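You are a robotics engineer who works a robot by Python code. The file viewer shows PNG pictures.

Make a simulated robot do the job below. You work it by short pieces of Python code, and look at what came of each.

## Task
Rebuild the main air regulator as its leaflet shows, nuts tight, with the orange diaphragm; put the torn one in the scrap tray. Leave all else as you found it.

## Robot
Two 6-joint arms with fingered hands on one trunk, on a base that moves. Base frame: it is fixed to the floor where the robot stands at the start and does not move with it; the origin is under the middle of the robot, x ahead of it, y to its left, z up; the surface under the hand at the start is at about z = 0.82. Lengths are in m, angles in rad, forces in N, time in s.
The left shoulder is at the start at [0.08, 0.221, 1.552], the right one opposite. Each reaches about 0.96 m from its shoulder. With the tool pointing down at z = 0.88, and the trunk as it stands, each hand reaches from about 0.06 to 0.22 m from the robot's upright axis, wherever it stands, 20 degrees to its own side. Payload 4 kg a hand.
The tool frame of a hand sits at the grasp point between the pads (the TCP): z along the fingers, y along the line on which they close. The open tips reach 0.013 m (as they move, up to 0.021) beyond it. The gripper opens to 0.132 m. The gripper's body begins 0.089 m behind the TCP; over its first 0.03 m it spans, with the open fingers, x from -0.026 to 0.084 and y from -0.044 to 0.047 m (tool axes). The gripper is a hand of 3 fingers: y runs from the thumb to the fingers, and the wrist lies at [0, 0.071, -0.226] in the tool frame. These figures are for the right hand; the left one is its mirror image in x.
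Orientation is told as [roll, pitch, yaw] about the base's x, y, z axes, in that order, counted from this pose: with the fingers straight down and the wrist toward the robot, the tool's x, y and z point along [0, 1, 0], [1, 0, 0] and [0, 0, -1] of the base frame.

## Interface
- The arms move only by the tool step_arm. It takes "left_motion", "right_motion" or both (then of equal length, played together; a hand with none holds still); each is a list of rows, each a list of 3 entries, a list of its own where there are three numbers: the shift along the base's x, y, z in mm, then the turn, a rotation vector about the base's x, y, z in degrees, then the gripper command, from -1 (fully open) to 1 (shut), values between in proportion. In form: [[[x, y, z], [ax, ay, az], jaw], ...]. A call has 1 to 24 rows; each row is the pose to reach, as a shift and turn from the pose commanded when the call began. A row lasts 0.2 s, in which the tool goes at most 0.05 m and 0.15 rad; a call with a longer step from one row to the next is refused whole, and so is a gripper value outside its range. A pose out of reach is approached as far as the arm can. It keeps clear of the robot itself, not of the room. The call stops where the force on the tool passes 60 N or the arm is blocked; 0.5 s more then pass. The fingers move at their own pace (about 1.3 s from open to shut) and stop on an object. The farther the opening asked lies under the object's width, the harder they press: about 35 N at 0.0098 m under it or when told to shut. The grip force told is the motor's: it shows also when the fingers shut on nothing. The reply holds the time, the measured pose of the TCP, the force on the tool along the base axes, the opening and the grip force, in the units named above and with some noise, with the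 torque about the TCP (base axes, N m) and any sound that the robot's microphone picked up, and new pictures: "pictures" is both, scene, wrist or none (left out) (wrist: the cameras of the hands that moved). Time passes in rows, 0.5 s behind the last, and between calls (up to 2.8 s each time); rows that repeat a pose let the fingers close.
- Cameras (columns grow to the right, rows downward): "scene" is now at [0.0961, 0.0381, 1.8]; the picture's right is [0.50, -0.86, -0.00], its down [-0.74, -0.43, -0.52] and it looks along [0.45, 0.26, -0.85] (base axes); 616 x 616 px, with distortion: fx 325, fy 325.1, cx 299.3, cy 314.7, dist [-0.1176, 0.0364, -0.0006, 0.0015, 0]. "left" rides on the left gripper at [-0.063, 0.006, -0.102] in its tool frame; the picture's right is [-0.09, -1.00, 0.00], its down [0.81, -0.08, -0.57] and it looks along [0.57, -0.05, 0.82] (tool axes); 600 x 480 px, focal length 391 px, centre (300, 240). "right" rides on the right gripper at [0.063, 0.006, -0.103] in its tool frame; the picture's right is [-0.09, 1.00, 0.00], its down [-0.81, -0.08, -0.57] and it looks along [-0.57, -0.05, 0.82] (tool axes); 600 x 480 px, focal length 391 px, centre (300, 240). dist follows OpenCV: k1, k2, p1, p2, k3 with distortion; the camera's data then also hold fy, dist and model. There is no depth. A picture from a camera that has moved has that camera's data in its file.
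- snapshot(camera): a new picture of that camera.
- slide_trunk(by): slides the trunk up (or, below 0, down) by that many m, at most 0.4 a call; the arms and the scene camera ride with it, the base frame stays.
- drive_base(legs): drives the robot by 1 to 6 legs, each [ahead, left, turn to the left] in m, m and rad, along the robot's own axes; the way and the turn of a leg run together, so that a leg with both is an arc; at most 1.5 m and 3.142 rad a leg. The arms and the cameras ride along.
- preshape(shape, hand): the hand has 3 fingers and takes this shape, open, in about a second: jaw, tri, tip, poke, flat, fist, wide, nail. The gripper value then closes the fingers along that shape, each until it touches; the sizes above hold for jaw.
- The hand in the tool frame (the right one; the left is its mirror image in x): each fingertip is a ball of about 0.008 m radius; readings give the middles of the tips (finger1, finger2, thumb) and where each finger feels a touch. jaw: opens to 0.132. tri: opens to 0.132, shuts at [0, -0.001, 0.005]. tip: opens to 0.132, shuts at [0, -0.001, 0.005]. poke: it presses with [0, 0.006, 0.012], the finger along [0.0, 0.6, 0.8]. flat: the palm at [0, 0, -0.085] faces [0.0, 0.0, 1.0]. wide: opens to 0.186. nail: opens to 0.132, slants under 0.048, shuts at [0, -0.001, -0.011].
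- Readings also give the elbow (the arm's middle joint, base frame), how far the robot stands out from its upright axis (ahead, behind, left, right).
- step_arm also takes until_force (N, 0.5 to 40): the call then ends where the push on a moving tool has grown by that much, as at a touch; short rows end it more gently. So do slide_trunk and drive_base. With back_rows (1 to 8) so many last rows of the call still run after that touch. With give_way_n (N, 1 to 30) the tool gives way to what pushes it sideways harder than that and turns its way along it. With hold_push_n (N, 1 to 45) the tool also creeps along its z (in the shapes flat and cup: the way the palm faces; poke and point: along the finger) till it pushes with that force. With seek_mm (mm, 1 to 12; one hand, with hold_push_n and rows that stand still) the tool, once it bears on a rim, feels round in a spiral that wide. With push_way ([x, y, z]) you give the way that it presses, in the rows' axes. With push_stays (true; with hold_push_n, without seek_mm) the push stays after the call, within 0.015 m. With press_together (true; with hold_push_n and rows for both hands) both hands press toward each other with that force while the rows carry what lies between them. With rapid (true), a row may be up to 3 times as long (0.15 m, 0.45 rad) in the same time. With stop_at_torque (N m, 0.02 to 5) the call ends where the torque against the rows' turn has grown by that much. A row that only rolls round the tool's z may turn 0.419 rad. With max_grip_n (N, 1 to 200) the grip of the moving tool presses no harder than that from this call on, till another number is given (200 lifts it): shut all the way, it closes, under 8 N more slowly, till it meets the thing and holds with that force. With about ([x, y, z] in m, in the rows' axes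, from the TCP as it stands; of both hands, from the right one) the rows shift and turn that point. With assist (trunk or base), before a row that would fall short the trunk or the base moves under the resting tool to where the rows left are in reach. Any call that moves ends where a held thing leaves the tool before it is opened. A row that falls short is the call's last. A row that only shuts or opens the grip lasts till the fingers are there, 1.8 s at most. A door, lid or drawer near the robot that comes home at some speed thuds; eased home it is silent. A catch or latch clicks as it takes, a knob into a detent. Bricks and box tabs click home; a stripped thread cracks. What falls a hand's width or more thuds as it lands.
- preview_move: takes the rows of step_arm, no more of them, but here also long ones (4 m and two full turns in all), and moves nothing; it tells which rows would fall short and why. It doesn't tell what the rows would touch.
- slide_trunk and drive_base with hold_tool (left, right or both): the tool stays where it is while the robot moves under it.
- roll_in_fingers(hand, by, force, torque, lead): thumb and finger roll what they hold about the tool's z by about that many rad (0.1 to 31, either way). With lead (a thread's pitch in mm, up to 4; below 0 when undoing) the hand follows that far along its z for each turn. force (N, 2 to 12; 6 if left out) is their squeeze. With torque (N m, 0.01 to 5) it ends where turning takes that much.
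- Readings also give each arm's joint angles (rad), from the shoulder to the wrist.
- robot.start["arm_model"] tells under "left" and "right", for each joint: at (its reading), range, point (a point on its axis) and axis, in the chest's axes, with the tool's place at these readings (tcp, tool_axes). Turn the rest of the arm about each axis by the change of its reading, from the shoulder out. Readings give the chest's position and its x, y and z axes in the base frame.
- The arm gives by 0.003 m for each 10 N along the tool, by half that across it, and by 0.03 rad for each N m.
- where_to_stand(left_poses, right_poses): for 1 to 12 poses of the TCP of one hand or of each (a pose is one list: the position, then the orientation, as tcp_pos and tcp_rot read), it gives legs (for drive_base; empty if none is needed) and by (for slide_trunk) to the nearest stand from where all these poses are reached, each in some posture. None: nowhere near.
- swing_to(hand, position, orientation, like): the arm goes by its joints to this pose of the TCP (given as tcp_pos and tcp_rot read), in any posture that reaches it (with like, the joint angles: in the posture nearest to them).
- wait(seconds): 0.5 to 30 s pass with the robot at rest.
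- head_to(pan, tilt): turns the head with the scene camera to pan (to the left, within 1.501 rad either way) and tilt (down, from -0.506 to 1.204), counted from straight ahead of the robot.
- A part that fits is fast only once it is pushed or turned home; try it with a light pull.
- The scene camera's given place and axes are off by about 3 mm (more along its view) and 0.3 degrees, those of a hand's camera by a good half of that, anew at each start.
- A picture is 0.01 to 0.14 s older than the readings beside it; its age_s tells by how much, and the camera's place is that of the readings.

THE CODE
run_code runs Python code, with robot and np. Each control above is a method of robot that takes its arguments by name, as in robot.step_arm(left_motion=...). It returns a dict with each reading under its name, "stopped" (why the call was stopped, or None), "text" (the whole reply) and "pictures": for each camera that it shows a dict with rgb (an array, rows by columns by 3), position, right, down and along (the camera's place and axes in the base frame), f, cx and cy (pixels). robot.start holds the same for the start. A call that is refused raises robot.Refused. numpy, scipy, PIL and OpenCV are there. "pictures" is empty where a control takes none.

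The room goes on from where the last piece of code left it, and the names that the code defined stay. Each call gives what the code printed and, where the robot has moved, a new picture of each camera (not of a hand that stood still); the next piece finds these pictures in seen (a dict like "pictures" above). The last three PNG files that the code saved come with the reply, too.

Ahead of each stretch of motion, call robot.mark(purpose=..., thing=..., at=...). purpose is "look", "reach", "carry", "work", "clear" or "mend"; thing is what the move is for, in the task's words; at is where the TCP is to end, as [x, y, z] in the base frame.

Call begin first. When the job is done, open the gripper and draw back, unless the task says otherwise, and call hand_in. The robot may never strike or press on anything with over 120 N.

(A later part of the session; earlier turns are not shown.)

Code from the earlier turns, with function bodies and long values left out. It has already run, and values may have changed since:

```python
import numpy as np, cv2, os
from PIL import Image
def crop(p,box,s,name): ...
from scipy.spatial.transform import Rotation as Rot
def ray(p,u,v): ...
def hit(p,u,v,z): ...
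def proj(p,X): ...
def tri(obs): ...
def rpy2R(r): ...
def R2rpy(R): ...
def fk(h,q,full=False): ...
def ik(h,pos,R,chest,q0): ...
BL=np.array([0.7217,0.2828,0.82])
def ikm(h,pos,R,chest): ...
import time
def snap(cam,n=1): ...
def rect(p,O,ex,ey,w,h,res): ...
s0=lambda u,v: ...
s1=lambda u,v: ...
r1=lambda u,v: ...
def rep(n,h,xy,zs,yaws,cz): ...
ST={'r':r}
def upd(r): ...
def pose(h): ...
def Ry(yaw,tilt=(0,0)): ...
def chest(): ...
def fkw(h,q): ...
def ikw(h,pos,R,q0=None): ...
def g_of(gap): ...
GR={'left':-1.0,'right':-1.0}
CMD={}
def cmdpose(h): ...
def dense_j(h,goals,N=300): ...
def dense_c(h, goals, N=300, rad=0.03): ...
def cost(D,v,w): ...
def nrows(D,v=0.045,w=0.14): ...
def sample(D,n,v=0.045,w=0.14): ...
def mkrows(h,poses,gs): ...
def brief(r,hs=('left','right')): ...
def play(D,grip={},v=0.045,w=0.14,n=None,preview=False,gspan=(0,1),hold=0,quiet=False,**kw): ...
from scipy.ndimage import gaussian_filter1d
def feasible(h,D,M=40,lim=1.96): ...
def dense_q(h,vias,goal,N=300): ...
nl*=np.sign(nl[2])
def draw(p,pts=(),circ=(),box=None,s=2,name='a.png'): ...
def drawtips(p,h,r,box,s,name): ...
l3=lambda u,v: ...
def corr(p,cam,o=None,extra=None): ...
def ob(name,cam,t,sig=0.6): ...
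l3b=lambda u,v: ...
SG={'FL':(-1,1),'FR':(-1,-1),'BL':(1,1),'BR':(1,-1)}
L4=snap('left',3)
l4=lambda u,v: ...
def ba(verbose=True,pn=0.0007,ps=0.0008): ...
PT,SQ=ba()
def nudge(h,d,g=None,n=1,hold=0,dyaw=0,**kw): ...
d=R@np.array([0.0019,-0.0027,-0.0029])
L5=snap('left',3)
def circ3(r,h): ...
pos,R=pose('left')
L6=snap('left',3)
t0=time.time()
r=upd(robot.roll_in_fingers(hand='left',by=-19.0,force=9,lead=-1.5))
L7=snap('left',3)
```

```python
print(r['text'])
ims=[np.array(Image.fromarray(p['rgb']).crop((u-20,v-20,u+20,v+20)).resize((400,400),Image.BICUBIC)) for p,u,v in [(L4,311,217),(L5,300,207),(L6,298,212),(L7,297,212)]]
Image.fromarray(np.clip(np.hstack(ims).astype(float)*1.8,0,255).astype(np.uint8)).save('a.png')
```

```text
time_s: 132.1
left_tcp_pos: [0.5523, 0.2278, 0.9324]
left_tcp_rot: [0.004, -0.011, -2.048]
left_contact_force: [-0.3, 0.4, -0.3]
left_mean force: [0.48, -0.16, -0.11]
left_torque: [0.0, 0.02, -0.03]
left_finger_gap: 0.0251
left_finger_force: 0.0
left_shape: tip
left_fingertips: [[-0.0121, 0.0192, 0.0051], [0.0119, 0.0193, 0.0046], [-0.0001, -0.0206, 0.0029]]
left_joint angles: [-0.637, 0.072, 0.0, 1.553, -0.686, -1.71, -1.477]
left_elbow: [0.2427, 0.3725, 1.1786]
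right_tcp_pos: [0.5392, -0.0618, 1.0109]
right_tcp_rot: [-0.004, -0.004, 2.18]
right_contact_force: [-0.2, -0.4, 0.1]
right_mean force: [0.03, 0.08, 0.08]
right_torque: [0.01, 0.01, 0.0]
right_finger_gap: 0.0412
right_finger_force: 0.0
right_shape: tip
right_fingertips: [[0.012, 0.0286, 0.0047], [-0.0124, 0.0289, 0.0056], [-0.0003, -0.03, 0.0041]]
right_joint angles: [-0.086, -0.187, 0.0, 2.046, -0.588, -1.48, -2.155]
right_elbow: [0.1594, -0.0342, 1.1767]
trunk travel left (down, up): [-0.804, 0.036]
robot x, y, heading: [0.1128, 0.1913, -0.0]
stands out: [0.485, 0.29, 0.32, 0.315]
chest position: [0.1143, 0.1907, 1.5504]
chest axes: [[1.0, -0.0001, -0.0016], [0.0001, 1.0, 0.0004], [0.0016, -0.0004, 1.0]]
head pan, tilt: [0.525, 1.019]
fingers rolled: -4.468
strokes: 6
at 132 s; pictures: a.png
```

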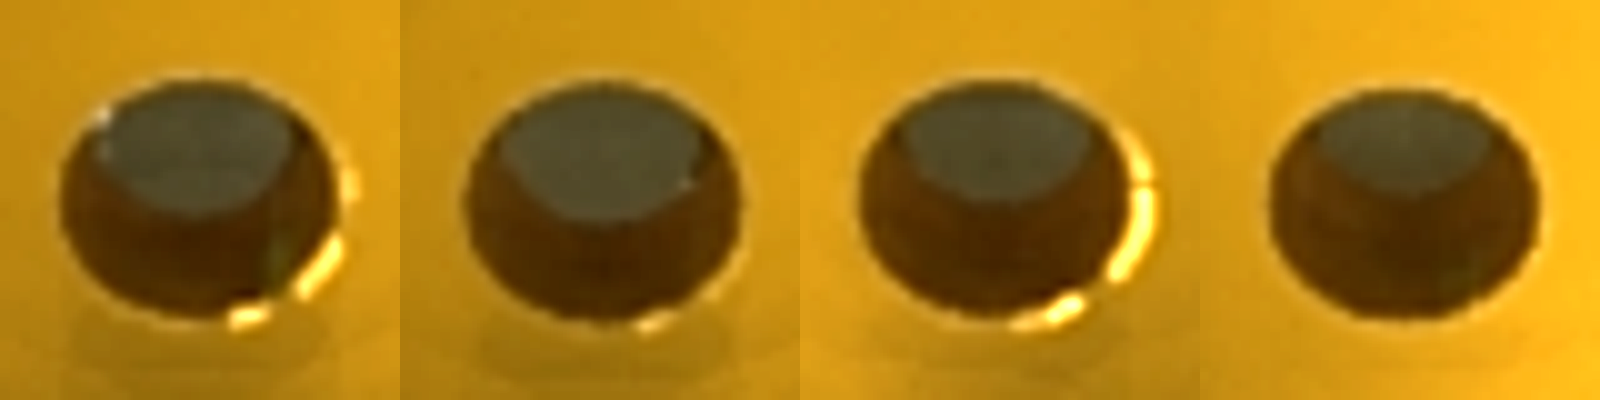

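```python
def yaw_of(h): return np.degrees(R2rpy(cmdpose(h)[1])[2])
def run_rows(h,L,**kw):
    # L: list of (pos,R,g) absolute
    p0,R0_=cmdpose(h)
    rows=mkrows(h,[(np.array(p,float),R) for p,R,g in L],[g for p,R,g in L])
    r=upd(robot.step_arm(**{h+'_motion':rows},**kw));GR[h]=L[-1][2]
    if r['stopped']: CMD.pop(h,None)
    else: CMD[h]=(np.array(L[-1][0],float),L[-1][1])
    return r
def turn_rows(p0,p1,y0,y1,g,step=20.):
    n=max(1,int(np.ceil(abs(y1-y0)/step)))
    return [(np.array(p0)+(np.array(p1)-p0)*(i+1)/n,Ry(y0+(y1-y0)*(i+1)/n),g) for i in range(n)]
def nutxy(r,h):
    c,rad=circ3(r,h);pos,R=pose(h);return (pos+R@np.r_[c,0.005])[:2],c,rad
GO=g_of(0.033)
def stroke(h,xy,z,ya,yb,dz,grip=12,step=16.,**kw):
    p0,R0_=cmdpose(h);y0=yaw_of(h);y0+=360*round((ya-y0)/360);pa=np.r_[xy,z];L=[]
    if GR[h]>GO+0.05: L.append((p0,R0_,GO))
    if abs(y0-ya)>1 or np.linalg.norm(p0-pa)>3e-4: L+=turn_rows(p0,pa,y0,ya,GO,step=21 if abs(Rot.from_matrix(R0_@Ry(y0).T).magnitude())<1e-3 and np.linalg.norm((p0-pa)[:2])<2e-4 else 8.4)+[(pa,Ry(ya),GO)]
    L+=[(pa,Ry(ya),1.0)]
    pb=pa+[0,0,dz];L+=turn_rows(pa,pb,ya,yb,1.0,step=step)+[(pb,Ry(yb),1.0)]*3
    r=run_rows(h,L,max_grip_n=grip,**kw)
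    w,c,rad=nutxy(r,h)
    print(f"t{r['time_s']} stop {r['stopped']} pos {r[h+'_tcp_pos']} rot {np.degrees(r[h+'_tcp_rot']).round(1)} Fm {r.get(h+'_mean force')} T {r[h+'_torque']} gf {r[h+'_finger_force']} nut {w} c {c} rad {rad:.4f}",r.get('sound',''))
    return r
CMD.clear();GR['left']=g_of(0.025)
try:
    r=stroke('left',[0.5540,0.2275],0.9325,-171,-111,0.0012)
except robot.Refused as e: print(e)
print(r['text'])
```

```text
t136.7 stop None pos [0.5541, 0.2311, 0.9328] rot [  -0.1   -0.1 -110.8] Fm [-3.17, 2.85, -0.53] T [-0.01, 0.06, -0.06] gf 12.4 nut [0.5543 0.2284] c [0.0012 0.0025] rad 0.0190 
time_s: 136.7
left_tcp_pos: [0.5541, 0.2311, 0.9328]
left_tcp_rot: [-0.002, -0.001, -1.933]
left_contact_force: [-2.1, 3.2, -0.5]
left_mean force: [-3.17, 2.85, -0.53]
left_torque: [-0.01, 0.06, -0.06]
left_finger_gap: 0.019
left_finger_force: 12.4
left_shape: tip
left_fingertips: [[-0.0114, 0.0168, 0.0049], [0.013, 0.0174, 0.0045], [-0.0001, -0.0165, 0.0039]]
left_touch: [[-0.0079, 0.0135, 0.0054], [0.0075, 0.0146, 0.0049], [-0.0002, -0.0109, 0.0035]]
left_joint angles: [-0.635, 0.098, 0.0, 1.517, -0.686, -1.778, -1.388]
left_elbow: [0.2502, 0.3677, 1.18]
right_tcp_pos: [0.5381, -0.0618, 1.0099]
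right_tcp_rot: [-0.004, -0.004, 2.18]
right_contact_force: [0.6, -0.2, 0.1]
right_mean force: [-0.45, -0.34, 0.04]
right_torque: [0.01, -0.01, -0.04]
right_finger_gap: 0.0412
right_finger_force: 0.2
right_shape: tip
right_fingertips: [[0.012, 0.0286, 0.0047], [-0.0124, 0.0289, 0.0056], [-0.0003, -0.03, 0.0041]]
right_joint angles: [-0.086, -0.187, 0.0, 2.046, -0.588, -1.48, -2.155]
right_elbow: [0.1594, -0.0342, 1.1767]
left joints allow a turn about the tool's z of: [1.571, -0.349]
trunk travel left (down, up): [-0.804, 0.036]
robot x, y, heading: [0.1127, 0.1913, -0.0]
stands out: [0.488, 0.29, 0.321, 0.315]
chest position: [0.1138, 0.1913, 1.5504]
chest axes: [[1.0, -0.0001, -0.0013], [0.0001, 1.0, 0.0001], [0.0013, -0.0001, 1.0]]
head pan, tilt: [0.525, 1.019]
at 137 s; pictures: scene, left
```

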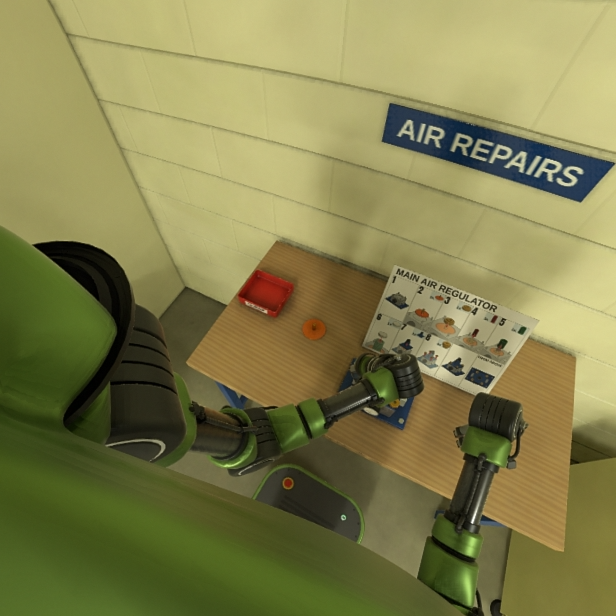

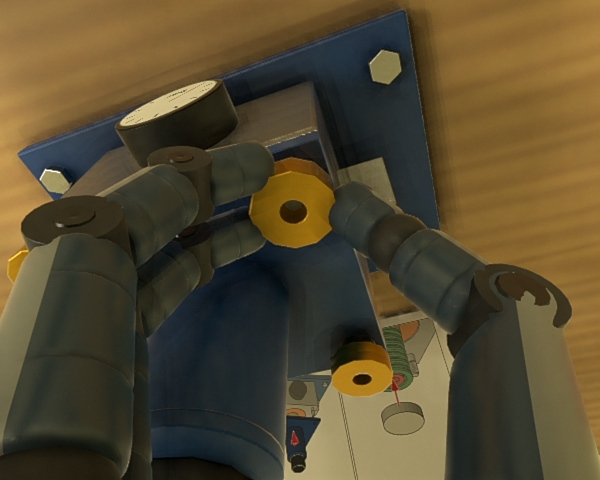

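```python
def line(r,h,tag=''):
    w,c,rad=nutxy(r,h);e=pose(h)[0]-cmdpose(h)[0]
    print(f"{tag} t{r['time_s']} {r['stopped'] or ''} pos {r[h+'_tcp_pos']} err {(e*1000).round(1)} rot {np.degrees(r[h+'_tcp_rot']).round(1)} Fm {r.get(h+'_mean force')} T {r[h+'_torque']} gf {r[h+'_finger_force']} nut {w} c {(c*1000).round(1)} rad {rad*1000:.1f}",*[f'{k}: {r[k]}' for k in r if 'sound' in k or 'heard' in k])
def regrip(h,xy,z,ya,grip=12):
    p0,R0_=cmdpose(h);y0=yaw_of(h);y0+=360*round((ya-y0)/360);pa=np.r_[xy,z];L=[]
    if GR[h]>GO+0.05: L.append((p0,R0_,GO))
    L+=turn_rows(p0,pa,y0,ya,GO,step=16)+[(pa,Ry(ya),GO),(pa,Ry(ya),1.0),(pa,Ry(ya),1.0)]
    r=run_rows(h,L,max_grip_n=grip);line(r,h,'grip');return r
def turn(h,yb,dz,step=16,dxy=(0,0),hold=2,**kw):
    p0,R0_=cmdpose(h);y0=yaw_of(h);y0+=360*round((yb-y0)/360);pb=p0+[dxy[0],dxy[1],dz]
    r=run_rows(h,turn_rows(p0,pb,y0,yb,1.0,step=step)+[(pb,Ry(yb),1.0)]*hold,**kw);line(r,h,'turn');return r
CMD['left']=(CMD['left'][0]+[0,0.002,0],CMD['left'][1])
for i in range(2):
    try:
        r=regrip('left',[0.5540,0.2280],0.9327+0.0002*i,-171)
        r=turn('left',-111,0.0028)
    except robot.Refused as e: print(e);break
```

```text
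grip t141.5  pos [0.5555, 0.2262, 0.9337] err [ 1.5 -1.8  1. ] rot [   0.     0.1 -171. ] Fm [-0.01, 0.66, 0.15] T [-0.02, 0.01, 0.02] gf 10.8 nut [0.554  0.2248] c [1.2 1.7] rad 19.7
turn t142.9  pos [0.5554, 0.2268, 0.9339] err [ 1.4 -1.2 -1.6] rot [  -0.2   -0.2 -111.2] Fm [-1.59, 5.41, -3.73] T [0.01, 0.0, -0.03] gf 11.5 nut [0.5546 0.2263] c [-0.5  0.7] rad 19.5
grip t147.8  pos [0.556, 0.2257, 0.9338] err [ 2.  -2.3  0.9] rot [  -0.1    0.1 -171.1] Fm [0.43, -0.36, 0.13] T [0.06, 0.01, -0.04] gf 8.7 nut [0.5534 0.2268] c [-1.5  2.4] rad 20.0
turn t149.2  pos [0.5553, 0.2278, 0.9346] err [ 1.3 -0.2 -1.1] rot [   0.2    0.2 -111.2] Fm [1.06, 2.86, -4.05] T [-0.01, 0.0, -0.04] gf 11.9 nut [0.5538 0.2262] c [-0.8  2.1] rad 19.6
at 149 s; pictures: scene
```

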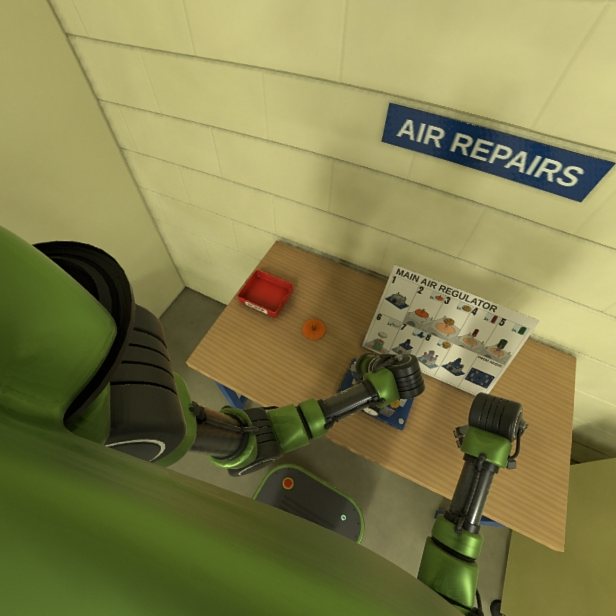

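```python
TURN={'FL':3.997+4.468+3*1.047}
def undo(h,name,xy,z,ya,yb,nmax=8):
    for i in range(nmax):
        r=regrip(h,xy,z,ya)
        if r['stopped']: return False,z
        r=turn(h,yb,0.0028);TURN[name]=TURN.get(name,0)+np.radians(yb-ya);z+=0.00125*(yb-ya)/360
        if r['stopped']: return False,z
        if r[h+'_mean force'][2]>-1.8: print('light pull after',TURN[name]);return True,z
    return False,z
free,zz=undo('left','FL',[0.5540,0.2280],0.9331,-171,-111,8)
print(free,zz,TURN)
L8=snap('left',2);crop(L8,(150,100,470,340),4,'a.png')
```

```text
grip t154.1  pos [0.5549, 0.2264, 0.935] err [ 0.9 -1.6  1.9] rot [   0.3   -0.1 -171.1] Fm [-0.5, -0.2, 0.02] T [-0.01, 0.03, 0.01] gf 10.0 nut [0.5529 0.2296] c [-3.5  1.5] rad 20.1
turn t155.5  pos [0.555, 0.2268, 0.9368] err [ 1.  -1.2  0.9] rot [   0.2   -0.2 -111.1] Fm [0.61, 1.99, -3.05] T [-0.01, -0.03, -0.03] gf 12.1 nut [0.5524 0.2273] c [-2.7  0.5] rad 19.9
grip t159.8  pos [0.5551, 0.2261, 0.9344] err [ 1.1 -1.9  1.1] rot [   0.    -0.2 -171. ] Fm [-0.14, -0.27, 0.13] T [-0.01, 0.02, 0.07] gf 8.4 nut [0.5544 0.227 ] c [-1.   0.5] rad 19.7
turn t161.3  pos [0.5553, 0.2282, 0.9352] err [ 1.3  0.2 -0.9] rot [  -0.1    0.  -110.9] Fm [-0.21, 2.96, -4.04] T [-0.01, -0.05, -0.02] gf 11.7 nut [0.5547 0.229 ] c [-0.8 -0.5] rad 19.6
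grip t165.5  pos [0.5535, 0.2266, 0.935] err [-0.5 -1.4  1.5] rot [   0.3   -0.3 -170.9] Fm [0.18, -0.33, 0.15] T [0.01, 0.0, 0.0] gf 8.7 nut [0.5529 0.2265] c [-0.1  0.6] rad 20.3
turn t167.0  pos [0.5555, 0.2282, 0.9341] err [ 1.5  0.2 -2.2] rot [   0.2    0.1 -110.9] Fm [0.67, 2.98, -4.2] T [-0.04, -0.03, -0.03] gf 12.0 nut [0.5559 0.228 ] c [0.5 0.1] rad 19.8
grip t171.4  pos [0.5561, 0.2268, 0.9344] err [ 2.1 -1.2  0.7] rot [   0.1   -0.1 -171.1] Fm [0.29, -0.48, 0.27] T [-0.01, 0.0, -0.01] gf 9.1 nut [0.5534 0.2275] c [-1.1  2.5] rad 19.9
turn t172.8  pos [0.5543, 0.2277, 0.9358] err [ 0.3 -0.3 -0.7] rot [   0.1    0.1 -111.2] Fm [2.29, 4.17, -4.3] T [-0.03, 0.0, -0.04] gf 11.9 nut [0.5525 0.2266] c [-1.2  1.7] rad 19.6
grip t177.6  pos [0.5544, 0.2274, 0.9342] err [ 0.4 -0.6  0.3] rot [   0.1    0.1 -170.8] Fm [0.28, 0.0, 0.38] T [0.01, 0.0, 0.02] gf 8.0 nut [0.5532 0.2273] c [-0.1  1.2] rad 19.8
turn t179.0  pos [0.5551, 0.2286, 0.9355] err [ 1.1  0.6 -1.2] rot [  -0.1    0.1 -111.2] Fm [2.12, 4.0, -5.5] T [0.02, 0.02, -0.05] gf 11.3 nut [0.554  0.2282] c [-0.8  0.8] rad 19.3
grip t184.0  pos [0.5559, 0.2281, 0.9352] err [1.9 0.1 1.1] rot [   0.1    0.  -170.7] Fm [0.6, -0.02, 0.03] T [0.01, 0.03, 0.02] gf 12.0 nut [0.5546 0.2263] c [1.5 1.6] rad 20.1
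turn t185.5  pos [0.5545, 0.2288, 0.936] err [ 0.5  0.8 -0.9] rot [   0.1   -0.1 -111.1] Fm [0.39, 2.92, -3.16] T [0.0, 0.03, 0.01] gf 12.3 nut [0.5543 0.2277] c [0.2 1.1] rad 19.7
grip t190.2  pos [0.5556, 0.2272, 0.9362] err [ 1.6 -0.8  1.8] rot [   0.1    0.2 -170.9] Fm [0.37, -0.28, 0.41] T [-0.01, 0.03, -0.01] gf 8.5 nut [0.5543 0.2278] c [-0.8  1.2] rad 19.8
turn t191.7  pos [0.5547, 0.2286, 0.9364] err [ 0.7  0.6 -0.8] rot [   0.2    0.2 -111. ] Fm [3.16, 3.49, -4.25] T [0.02, -0.02, -0.03] gf 12.0 nut [0.5535 0.2279] c [-0.9  1.1] rad 19.9
grip t197.0  pos [0.5548, 0.2283, 0.9363] err [0.8 0.3 1.7] rot [  -0.1   -0.1 -171. ] Fm [0.29, -0.22, 0.3] T [0.0, 0.02, 0.0] gf 9.8 nut [0.5532 0.2287] c [-0.6  1.6] rad 20.4
turn t198.8  pos [0.5541, 0.2281, 0.9373] err [ 0.1  0.1 -0.1] rot [  -0.2    0.2 -111. ] Fm [0.08, 4.05, -3.12] T [0.04, -0.02, -0.02] gf 12.4 nut [0.5531 0.2276] c [-0.7  0.8] rad 19.7
False 0.934766666666667 {'FL': np.float64(19.98358040957278)}
at 199 s; pictures: scene, a.png
```

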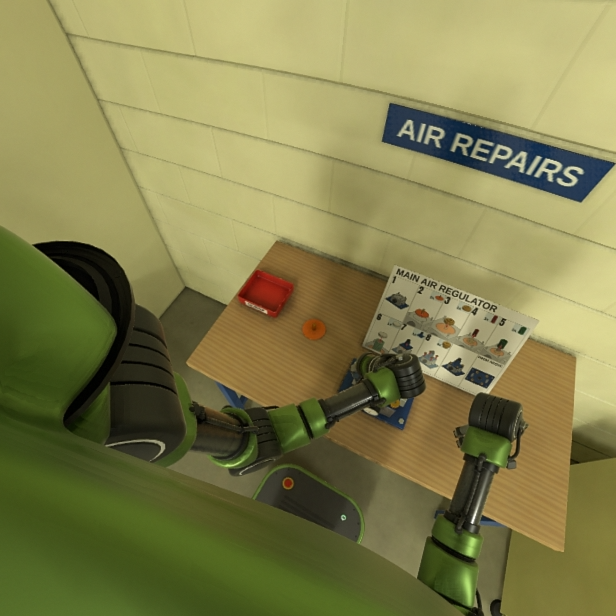

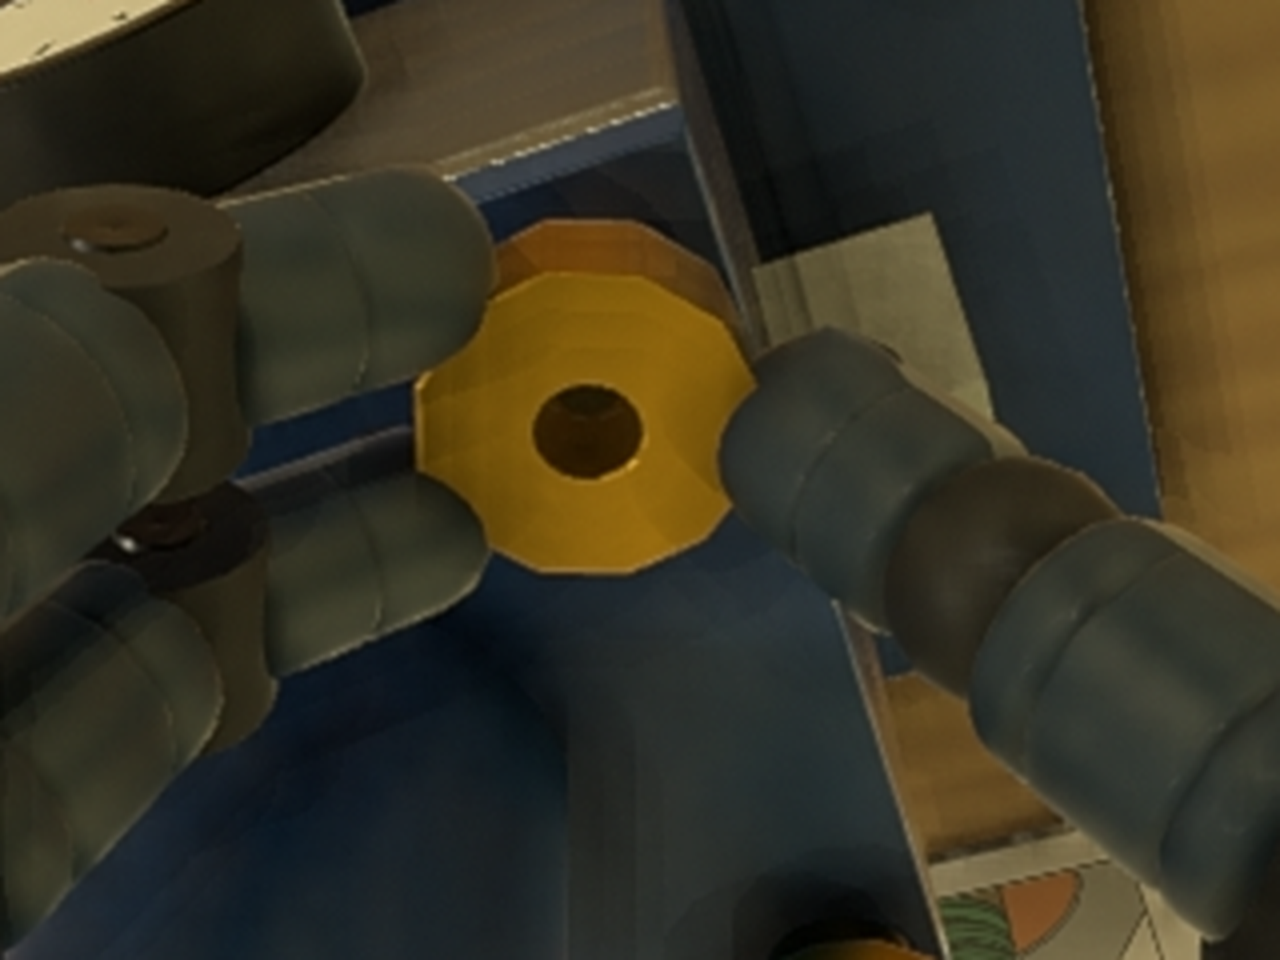

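```python
free,zz=undo('left','FL',[0.5538,0.2284],zz-0.0015,-171,-111,9)
print(free,zz,TURN)
L8=snap('left',2);crop(L8,(150,100,470,340),4,'a.png')
```

```text
grip t203.4  pos [0.5559, 0.2286, 0.935] err [2.1 0.2 1.7] rot [   0.2   -0.3 -170.8] Fm [0.48, 0.07, 0.25] T [0.02, -0.04, 0.03] gf 10.5 nut [0.5547 0.2276] c [0.8 1.4] rad 20.2
turn t205.1  pos [0.5535, 0.2291, 0.9359] err [-0.3  0.7 -0.2] rot [  -0.1    0.2 -111.1] Fm [-0.22, 4.3, -3.18] T [0.03, 0.01, 0.0] gf 11.9 nut [0.553  0.2279] c [-0.1  1.3] rad 20.1
grip t209.7  pos [0.5548, 0.226, 0.9337] err [ 1.  -2.4  0.2] rot [   0.1    0.1 -170.9] Fm [0.17, -0.03, 0.1] T [0.01, 0.02, 0.02] gf 8.5 nut [0.5532 0.2266] c [-0.8  1.5] rad 20.4
turn t211.1  pos [0.5535, 0.2287, 0.9359] err [-0.3  0.3 -0.4] rot [  -0.1   -0.2 -111. ] Fm [0.27, 3.21, -4.48] T [-0.06, -0.04, -0.05] gf 12.3 nut [0.553  0.2276] c [-0.1  1.2] rad 20.1
grip t215.3  pos [0.5554, 0.2269, 0.9348] err [ 1.6 -1.5  1.1] rot [   0.2   -0.2 -171. ] Fm [1.02, -0.15, 0.11] T [0.0, 0.05, -0.03] gf 11.8 nut [0.5528 0.2267] c [-0.2  2.6] rad 19.2
turn t216.8  pos [0.5547, 0.23, 0.9357] err [ 0.9  1.6 -0.8] rot [   0.     0.  -111.2] Fm [0.38, 3.85, -4.83] T [0.04, -0.02, -0.03] gf 11.7 nut [0.5533 0.2294] c [-1.1  1.1] rad 19.8
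grip t221.5  pos [0.554, 0.2268, 0.935] err [ 0.2 -1.6  1.1] rot [  -0.1   -0.2 -171.1] Fm [0.68, -0.07, 0.01] T [0.04, -0.02, 0.04] gf 11.7 nut [0.5514 0.2271] c [-0.7  2.5] rad 18.9
turn t223.0  pos [0.5539, 0.2293, 0.9352] err [ 0.1  0.9 -1.5] rot [  -0.1    0.2 -111.2] Fm [1.72, 3.88, -3.75] T [0.02, -0.02, -0.05] gf 12.1 nut [0.5522 0.2277] c [-1.   2.2] rad 18.6
grip t227.6  pos [0.556, 0.2268, 0.9338] err [ 2.2 -1.6 -0.3] rot [   0.1    0.1 -170.7] Fm [0.68, -0.2, 0.21] T [0.01, 0.0, 0.01] gf 11.9 nut [0.5546 0.2263] c [0.3 1.5] rad 19.9
turn t229.3  pos [0.5541, 0.2286, 0.9377] err [0.3 0.2 0.8] rot [  -0.1    0.1 -111.2] Fm [1.32, 3.53, -2.04] T [0.04, -0.02, -0.02] gf 11.7 nut [0.5537 0.2272] c [0.2 1.5] rad 19.9
grip t233.1  pos [0.5549, 0.2275, 0.9365] err [ 1.1 -0.9  2.2] rot [   0.2    0.2 -171.2] Fm [0.34, -0.28, 0.11] T [-0.03, 0.0, 0.01] gf 12.2 nut [0.5532 0.2279] c [-0.7  1.6] rad 20.2
turn t234.5  pos [0.5546, 0.2276, 0.9383] err [ 0.8 -0.8  1.2] rot [  -0.1    0.2 -111. ] Fm [-0.26, 2.31, -0.46] T [0.03, -0.04, 0.02] gf 12.1 nut [0.5533 0.2264] c [-0.8  1.6] rad 20.2
light pull after 26.26676571675236
True 0.9345166666666672 {'FL': np.float64(26.26676571675236)}
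at 235 s; pictures: scene, a.png
```

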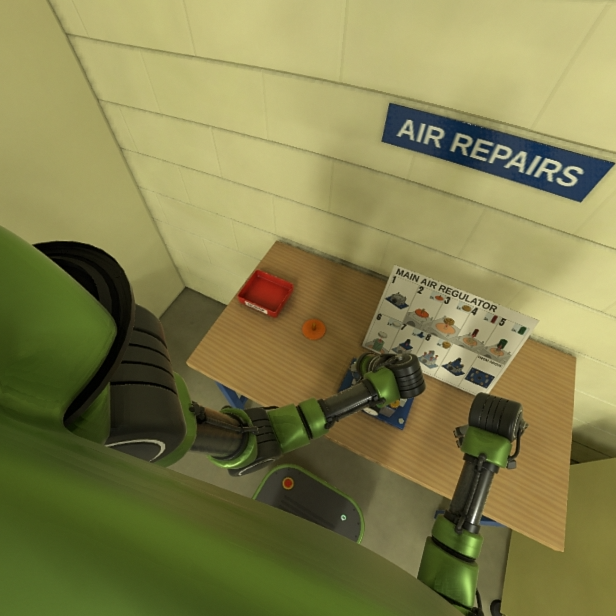

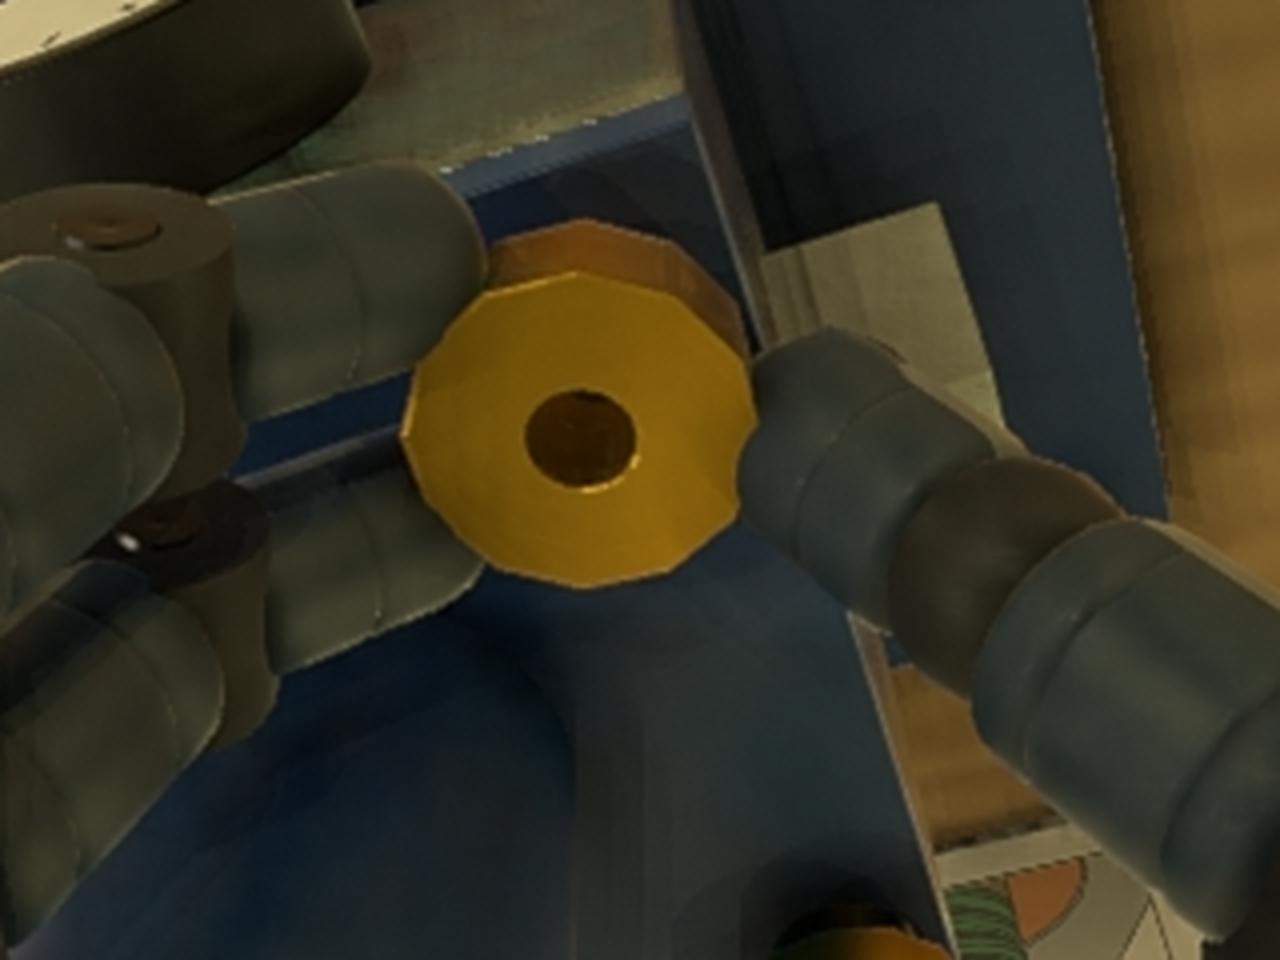

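```python
def chk(h,p,yaws):
    s=f'{h} {np.round(p,3)}'
    for y in yaws:
        q,e=ikw(h,p,Ry(y));s+=f' | {y}: el {q[3]:.2f} w {q[5]:.2f} r {q[6]:.2f}' if e<1e-3 else f' | {y}: --- {e:.3f}'
    print(s)
chk('left',[.651,.138,.931],[0,10,20,30,48,70,80])
chk('left',[.651,.138,.96],[0,10,20,30,48,70,80])
chk('left',[.6466,.231,.931],[95,120,150,160])
chk('right',[.558,.133,.931],[110,116,140,178])
chk('right',[.651,.138,.931],[-160,-150,-130,-90])
chk('left',[.50,.37,.838],[-110,-90,-70,-50,0,50])
chk('left',[.56,.37,.838],[-110,-90,-70,-50,0,50,100])
chk('left',[.56,.37,.97],[-110,-90,-70,-50,0,50,100])
chk('left',[.49,.47,.86],[90,110]);chk('left',[.49,.47,1.0],[90,110])
```

```text
left [0.651 0.138 0.931] | 0: el 0.41 w -1.83 r 0.45 | 10: el 0.53 w -1.83 r 0.62 | 20: el 0.63 w -1.81 r 0.78 | 30: el 0.72 w -1.77 r 0.94 | 48: el 0.88 w -1.65 r 1.22 | 70: el 1.04 w -1.46 r 1.55 | 80: el 1.11 w -1.37 r 1.70
left [0.651 0.138 0.96 ] | 0: el 0.68 w -2.00 r 0.51 | 10: el 0.74 w -1.96 r 0.68 | 20: el 0.81 w -1.92 r 0.84 | 30: el 0.88 w -1.86 r 1.00 | 48: el 1.01 w -1.73 r 1.28 | 70: el 1.15 w -1.54 r 1.61 | 80: el 1.21 w -1.44 r 1.76
left [0.647 0.231 0.931] | 95: el 1.33 w -1.36 r 1.82 | 120: el 1.43 w -1.11 r 2.24 | 150: el 1.49 w -0.92 r 2.92 | 160: --- 0.012
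right [0.558 0.133 0.931] | 110: el 1.51 w -1.75 r -1.41 | 116: el 1.54 w -1.69 r -1.49 | 140: el 1.63 w -1.43 r -1.82 | 178: el 1.73 w -1.04 r -2.50
right [0.651 0.138 0.931] | -160: --- 0.016 | -150: el 1.49 w -0.92 r 2.89 | -130: el 1.46 w -1.04 r 2.42 | -90: el 1.30 w -1.43 r 1.73
left [0.5   0.37  0.838] | -110: el 1.50 w -1.40 r -1.42 | -90: el 1.44 w -1.61 r -1.17 | -70: el 1.38 w -1.78 r -0.91 | -50: el 1.32 w -1.91 r -0.64 | 0: --- 0.005 | 50: el 1.36 w -1.82 r 0.84
left [0.56  0.37  0.838] | -110: el 1.34 w -1.36 r -1.46 | -90: el 1.26 w -1.57 r -1.20 | -70: el 1.18 w -1.74 r -0.93 | -50: el 1.11 w -1.86 r -0.66 | 0: el 1.04 w -1.98 r 0.09 | 50: el 1.15 w -1.79 r 0.83 | 100: el 1.35 w -1.34 r 1.49
left [0.56 0.37 0.97] | -110: el 1.79 w -1.67 r -1.72 | -90: el 1.72 w -1.88 r -1.45 | -70: --- 0.013 | -50: --- 0.046 | 0: --- 0.079 | 50: --- 0.026 | 100: el 1.79 w -1.64 r 1.75
left [0.49 0.47 0.86] | 90: el 1.53 w -1.71 r 1.15 | 110: el 1.58 w -1.50 r 1.41
left [0.49 0.47 1.  ] | 90: --- 0.004 | 110: el 2.02 w -1.81 r 1.67
at 235 s; pictures: none, as the robot has not moved
```

```python
HOME={}
def record(name,h): HOME[name]=dict(cmd=(cmdpose(h)[0].copy(),cmdpose(h)[1].copy()),meas=pose(h),pic=snap(h,2),r=ST['r'])
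def down(h,dz,f=2.0,step=0.002,**kw):
    p0,R=cmdpose(h);n=int(np.ceil(abs(dz)/step));g=GR[h]
    r=run_rows(h,[(p0+[0,0,dz*(i+1)/n],R,g) for i in range(n)],until_force=f,**kw)
    brief(r,[h]);return r
record('FL_off','left')
robot.mark(purpose="carry",thing="front left nut",at=[0.50,0.37,0.838])
r=down('left',0.014,f=5,step=0.005)
if not r['stopped']:
    D=dense_c('left',[([0.545,0.245,0.962],Ry(-108)),([0.505,0.35,0.92],Ry(-80)),([0.50,0.37,0.88],Ry(-72)),([0.50,0.37,0.849],Ry(-72))],rad=0.04)
    r=play({'left':D},v=0.035)
    L9=snap('left',2)
```

```text
t 235.6 stopped None chest z 1.5517 left_touch: [[-0.0103, 0.0127, 0.0053], [0.0098, 0.0109, 0.0052], [-0.002, -0.0125, 0.0037]] left joints allow a turn about the tool's z of: [1.571, -0.349]
  left pos [0.5543, 0.2264, 0.9519] rot [  -0.1   -0.1 -111.2] F [0.9, 1.0, 0.2] T [-0.02, 0.02, 0.0] gap 0.0195 gf 11.7 
    tips [[-0.0122, 0.0182, 0.005], [0.013, 0.0163, 0.005], [-0.0001, -0.0186, 0.0043]] q [-0.641, 0.099, 0.0, 1.573, -0.695, -1.822, -1.426]
t 238.2 stopped None chest z 1.5519 left_touch: [[-0.0106, 0.0127, 0.0053], [0.0086, 0.0112, 0.0053], [-0.0016, -0.0122, 0.0043]] left joints allow a turn about the tool's z of: [1.92, -0.524]
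  left pos [0.5008, 0.3696, 0.8502] rot [  0.1  -0.2 -71.9] F [-0.6, -0.1, -0.4] T [-0.02, 0.0, 0.02] gap 0.0194 gf 12.1 
    tips [[-0.0122, 0.0182, 0.005], [0.013, 0.0163, 0.005], [-0.0001, -0.0186, 0.0043]] q [-0.319, -0.054, 0.0, 1.445, -0.56, -1.808, -0.955]
at 238 s; pictures: scene, left
```

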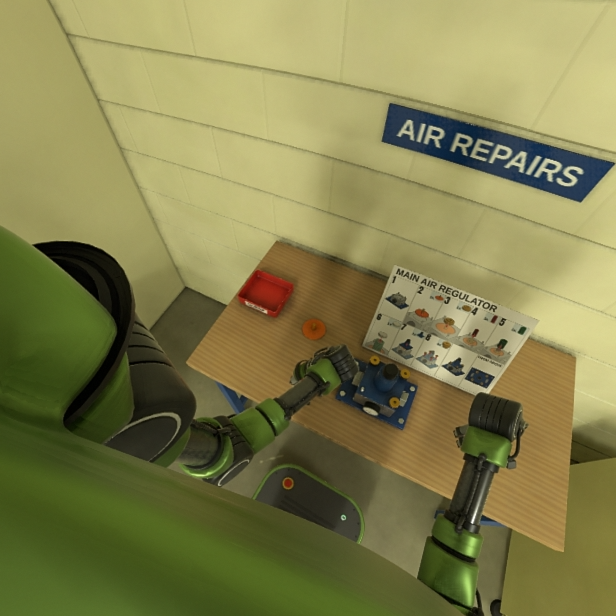

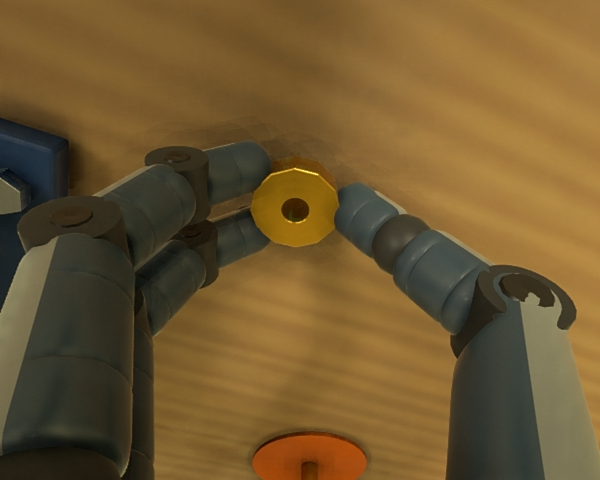

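```python
r=down('left',-0.02,f=2.0,step=0.002)
print(r['text'][:600])
```

```text
t 240.5 stopped stopped in row 9 (left hand): the force on the tool changed by as much as was asked; the commanded pose now lies on the row's line, as far along as the tool got chest z 1.5519 left_touch: [[-0.01, 0.0123, 0.0046], [0.0085, 0.0109, 0.0051], [-0.0026, -0.0119, 0.0041]] left joints allow a turn about the tool's z of: [1.92, -0.698] stopped in row 9 (left hand): the force on the tool changed by as much as was asked; the commanded pose now lies on the row's line, as far along as the tool got
  left pos [0.5003, 0.3695, 0.8373] rot [  0.   -0.2 -71.9] F [-0.4, 0.1, 0.6] T [-0.02, 0.0, 0.04] gap 0.0197 gf 11.7 
    tips [[-0.0115, 0.0178, 0.0033], [0.013, 0.0163, 0.005], [-0.0001, -0.0186, 0.0043]] q [-0.319, -0.044, 0.0, 1.393, -0.555, -1.773, -0.93]
time_s: 240.5
left_tcp_pos: [0.5003, 0.3695, 0.8373]
left_tcp_rot: [0.0, -0.003, -1.255]
left_contact_force: [-0.4, 0.1, 0.6]
left_torque: [-0.02, 0.0, 0.04]
left_finger_gap: 0.0197
left_finger_force: 11.7
left_shape: tip
left_fingertips: [[-0.0115, 0.0178, 0.0033], [0.013, 0.0163, 0.005], [-0.0001, -0.0186, 0.0043]]
left_touch: [[-0.01, 0.0123, 0.0046], [0.0085, 0.0109, 0.0051], [-0.0026, -0.0119, 0.0041]]
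left_joint angles: [-0.319, -0.044, 0.0, 1.393, -0.555, -1.773, -0.93]
left_elbow: [0.2108, 0.4058, 1.175]
right_tcp_pos: [0.5386, -0.0611, 1.0095]
right_tcp_rot: [-0.002, -0.004, 2.18]
rig
at 241 s; pictures: scene, left
```

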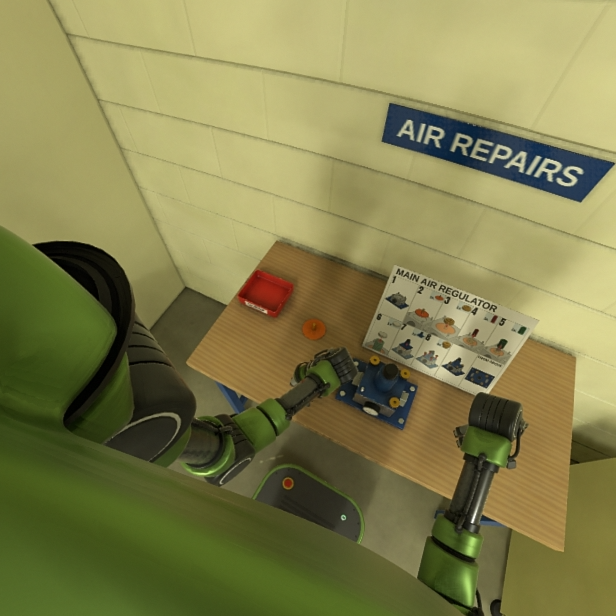

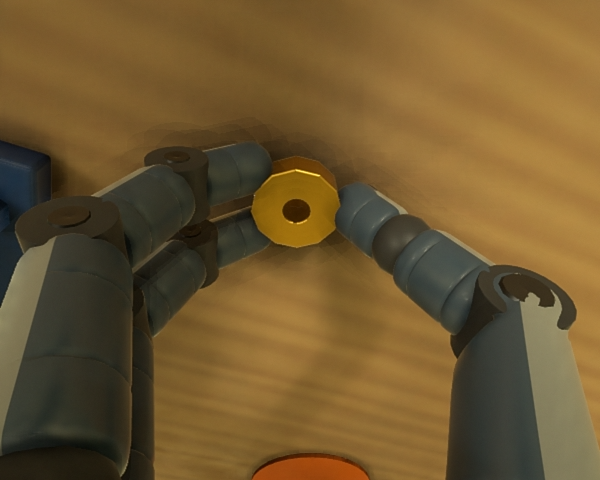

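```python
CEN=np.array([0.6025,0.1828])
OBST={'tower':(CEN,0.0265,0.91,0.99),'knob':(CEN,0.019,0.99,1.013),'dia':(np.array([.699,.457]),.036,.82,.85)}
for k in ['BL','BR','FR']: OBST['n'+k]=(PT[k][:2],.014,.91,.931)
OBST['tFL']=(np.array([.500,.369]),.014,.82,.838)
def handpts(h,gap=0.042):
    m=-1 if h=='left' else 1;a=gap/2+0.008;k=a-0.029
    H=[]
    for x in (-.012,.012): H+=[(x,a,.005,.009),(x,.04+.8*k,-.018,.011),(x,.045+.5*k,-.05,.015),(x,.03,-.085,.015)]
    H+=[(0,-a,.004,.009),(0,-.042-.8*k,-.02,.011),(0,-.048-.5*k,-.05,.014),(0,-.03,-.085,.016),(0,0,-.12,.033),(m*.066,.006,-.112,.022),(0,.035,-.17,.045),(0,.071,-.226,.055)]
    return np.array(H)
def clear(h,D,gap=0.042,skip=(),extra=()):
    H=handpts(h,gap)
    if len(extra): H=np.vstack([H,extra])
    best={}
    for i,(p,R) in enumerate(D[::3]):
        X=p+H[:,:3]@R.T
        dd={'leaflet':np.where((X[:,1]<0.33)&(X[:,2]<1.12),(X-BL)@nl-H[:,3],1).min(),'table':(X[:,2]-H[:,3]-0.82).min()}
        c,s=np.cos(.048),np.sin(.048);Y=(X[:,:2]-CEN)@np.array([[c,-s],[s,c]]);e=np.maximum(np.c_[np.abs(Y)-.06,X[:,2]-.913],0);dd['body']=(np.linalg.norm(e,axis=1)-H[:,3]).min()
        for k,(c,rad,z0,z1) in OBST.items():
            if k in skip: continue
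            dr=np.maximum(np.linalg.norm(X[:,:2]-c,axis=1)-rad,0);dz=np.maximum(np.maximum(X[:,2]-z1,z0-X[:,2]),0);dd[k]=(np.hypot(dr,dz)-H[:,3]).min()
        for k,v in dd.items():
            if k not in best or v<best[k][0]: best[k]=(round(float(v),3),round(i*3/len(D),2))
    print('clearance',{k:v for k,v in best.items() if v[0]<0.04})
def join(h,first,rest):
    # first: dense list; rest: function that builds a dense list from the then commanded pose
    keep=CMD.get(h),ST['r'];CMD[h]=first[-1];q,e=ikw(h,*first[-1],np.array(ST['r'][h+'_joint angles']));ST['r']=dict(ST['r']);ST['r'][h+'_joint angles']=q
    try: D=first+rest()[1:]
    finally:
        ST['r']=keep[1]
        if keep[0] is None: CMD.pop(h)
        else: CMD[h]=keep[0]
    return D
def smooth(D,sig=0.012):
    c=cost(D,1.0,3.0);s=np.linspace(0,c[-1],400);X=np.array([d[0] for d in D]);X=np.c_[[np.interp(s,c,X[:,j]) for j in range(3)]].T
    n=int(4*sig/(s[1]))+1;n=min(n,399);Xp=np.vstack([2*X[0]-X[n:0:-1],X,2*X[-1]-X[-2:-n-2:-1]]);X2=gaussian_filter1d(Xp,sig/s[1],axis=0)[n:-n]
    ii=np.interp(s,c,np.arange(len(D)));out=[]
    for x,f in zip(X2,ii):
        i=min(int(f),len(D)-2);out.append((x,Rot.from_rotvec((f-i)*Rot.from_matrix(D[i+1][1]@D[i][1].T).as_rotvec()).as_matrix()@D[i][1]))
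    out[0]=D[0];out[-1]=D[-1];return out
record('FL_tab','left')
p0,R0c=cmdpose('left')
D=join('left',dense_c('left',[(p0+[0,0,0.025],Ry(-72))],N=30),lambda:dense_q('left',[([0.63,0.35,0.93],Ry(0,(0,-12))),([0.685,0.245,0.972],Ry(52,(0,-4)))],([0.660,0.134,0.968],Ry(48))))
D=smooth(D,0.008);clear('left',D);play({'left':D},preview=True)
```

```text
IK short left [0.63, 0.35, 0.93] 0.013728276960093098
clearance {'table': (0.003, 0.0), 'body': (0.039, 0.82), 'tower': (0.015, 0.91), 'knob': (0.017, 0.9), 'nBL': (0.024, 0.83), 'nBR': (0.025, 0.98), 'tFL': (0.006, 0.0)}
left [0.5   0.369 0.85 ] [  0.  -0. -72.] [-0.31 -0.04  1.43 -0.56 -1.8  -0.96] 
left [0.508 0.367 0.864] [  1.  -1. -68.] [-0.3  -0.04  1.47 -0.54 -1.85 -0.93] 
left [0.521 0.363 0.868] [  2.  -3. -61.] [-0.28 -0.01  1.46 -0.48 -1.88 -0.82] 
left [0.535 0.359 0.873] [  3.  -6. -54.] [-0.25  0.01  1.45 -0.42 -1.9  -0.72] 
left [0.549 0.357 0.879] [  3.  -8. -47.] [-0.23  0.04  1.44 -0.36 -1.93 -0.61] 
left [0.563 0.356 0.885] [  3.  -9. -39.] [-0.21  0.07  1.43 -0.29 -1.95 -0.5 ] 
left [0.577 0.355 0.892] [  3. -11. -32.] [-0.19  0.1   1.42 -0.23 -1.97 -0.38] 
left [0.591 0.354 0.899] [  2. -12. -24.] [-0.17  0.12  1.41 -0.16 -1.99 -0.26] 
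left [0.605 0.353 0.906] [  2. -13. -17.] [-0.16  0.15  1.39 -0.09 -2.   -0.14] 
left [0.618 0.352 0.913] [  1. -14.  -9.] [-0.14  0.18  1.38 -0.02 -2.01 -0.01] 
left [0.63 0.35 0.92] [ -0. -15.  -1.] [-0.13  0.21  1.36  0.06 -2.01  0.12] 
left [0.642 0.346 0.927] [ -1. -15.   7.] [-0.12  0.23  1.35  0.13 -2.    0.26] 
left [0.653 0.342 0.934] [ -2. -15.  14.] [-0.12  0.26  1.33  0.2  -1.99  0.39] 
left [0.662 0.335 0.941] [ -4. -14.  22.] [-0.12  0.29  1.31  0.28 -1.97  0.54] 
left [0.671 0.325 0.948] [ -4. -12.  30.] [-0.12  0.31  1.29  0.36 -1.95  0.68] 
left [0.678 0.312 0.955] [ -5. -10.  37.] [-0.13  0.34  1.27  0.44 -1.92  0.82] 
left [0.683 0.292 0.962] [-5. -7. 44.] [-0.14  0.37  1.24  0.52 -1.89  0.97] 
left [0.685 0.26  0.97 ] [-4. -4. 51.] [-0.18  0.42  1.19  0.6  -1.84  1.13] 
left [0.682 0.218 0.973] [-2. -1. 53.] [-0.25  0.46  1.12  0.65 -1.8   1.24] 
left [0.674 0.176 0.972] [-1. -0. 51.] [-0.32  0.5   1.05  0.67 -1.77  1.27] 
left [0.664 0.146 0.969] [-0. -0. 49.] [-0.38  0.53  1.    0.67 -1.74  1.28] 
left [0.66  0.134 0.968] [ 0.  0. 48.] [-0.41  0.54  0.97  0.67 -1.74  1.28] 
every row is in reach
left fingertips at the last pose, as now bent (base frame): [[0.682, 0.138, 0.963], [0.663, 0.153, 0.962], [0.649, 0.12, 0.963]]
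at 241 s; pictures: scene
```

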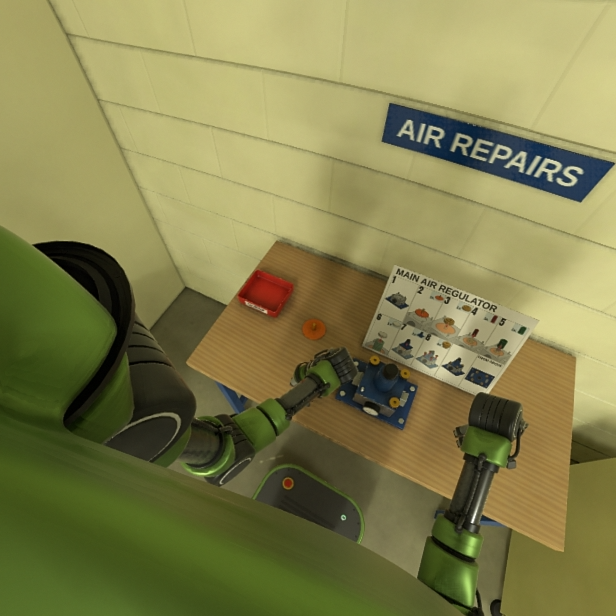

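```python
def release(h,gap):
    p0,R=cmdpose(h);return run_rows(h,[(p0,R,g_of(gap))])
D=join('left',dense_c('left',[(p0+[0,0,0.025],Ry(-72))],N=30),lambda:dense_q('left',[([0.64,0.35,0.925],Ry(0,(0,-20))),([0.692,0.245,0.972],Ry(52,(0,-4)))],([0.658,0.133,0.962],Ry(48))))
D=smooth(D,0.008);clear('left',D)
robot.mark(purpose="clear",thing="front left nut",at=(p0+[0,0,0.025]).round(4).tolist())
r=release('left',0.038)
robot.mark(purpose="reach",thing="back right nut",at=[0.651,0.138,0.931])
r=play({'left':D})
L10=snap('left',3)
draw(corr(L10,'left'),[PT[k] for k in SG],[(PT[k],.014) for k in SG],box=(100,60,500,400),s=3)
```

```text
clearance {'table': (0.003, 0.0), 'body': (0.035, 1.0), 'tower': (0.019, 0.92), 'knob': (0.021, 0.92), 'nBL': (0.028, 0.85), 'nBR': (0.02, 0.98), 'tFL': (0.006, 0.0)}
t 246.7 stopped None chest z 1.5505 left joints allow a turn about the tool's z of: [4.363, -1.571]
  left pos [0.6598, 0.1311, 0.961] rot [-0.1  0.  47.9] F [0.9, -1.4, 0.3] T [-0.01, -0.03, 0.02] gap 0.0377 gf 0.0 
    tips [[-0.0116, 0.0269, 0.0045], [0.0116, 0.0265, 0.0051], [-0.0001, -0.0279, 0.0047]] q [-0.417, 0.531, 0.0, 0.979, 0.667, -1.721, 1.283]
at 247 s; pictures: scene, left, a.png
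```

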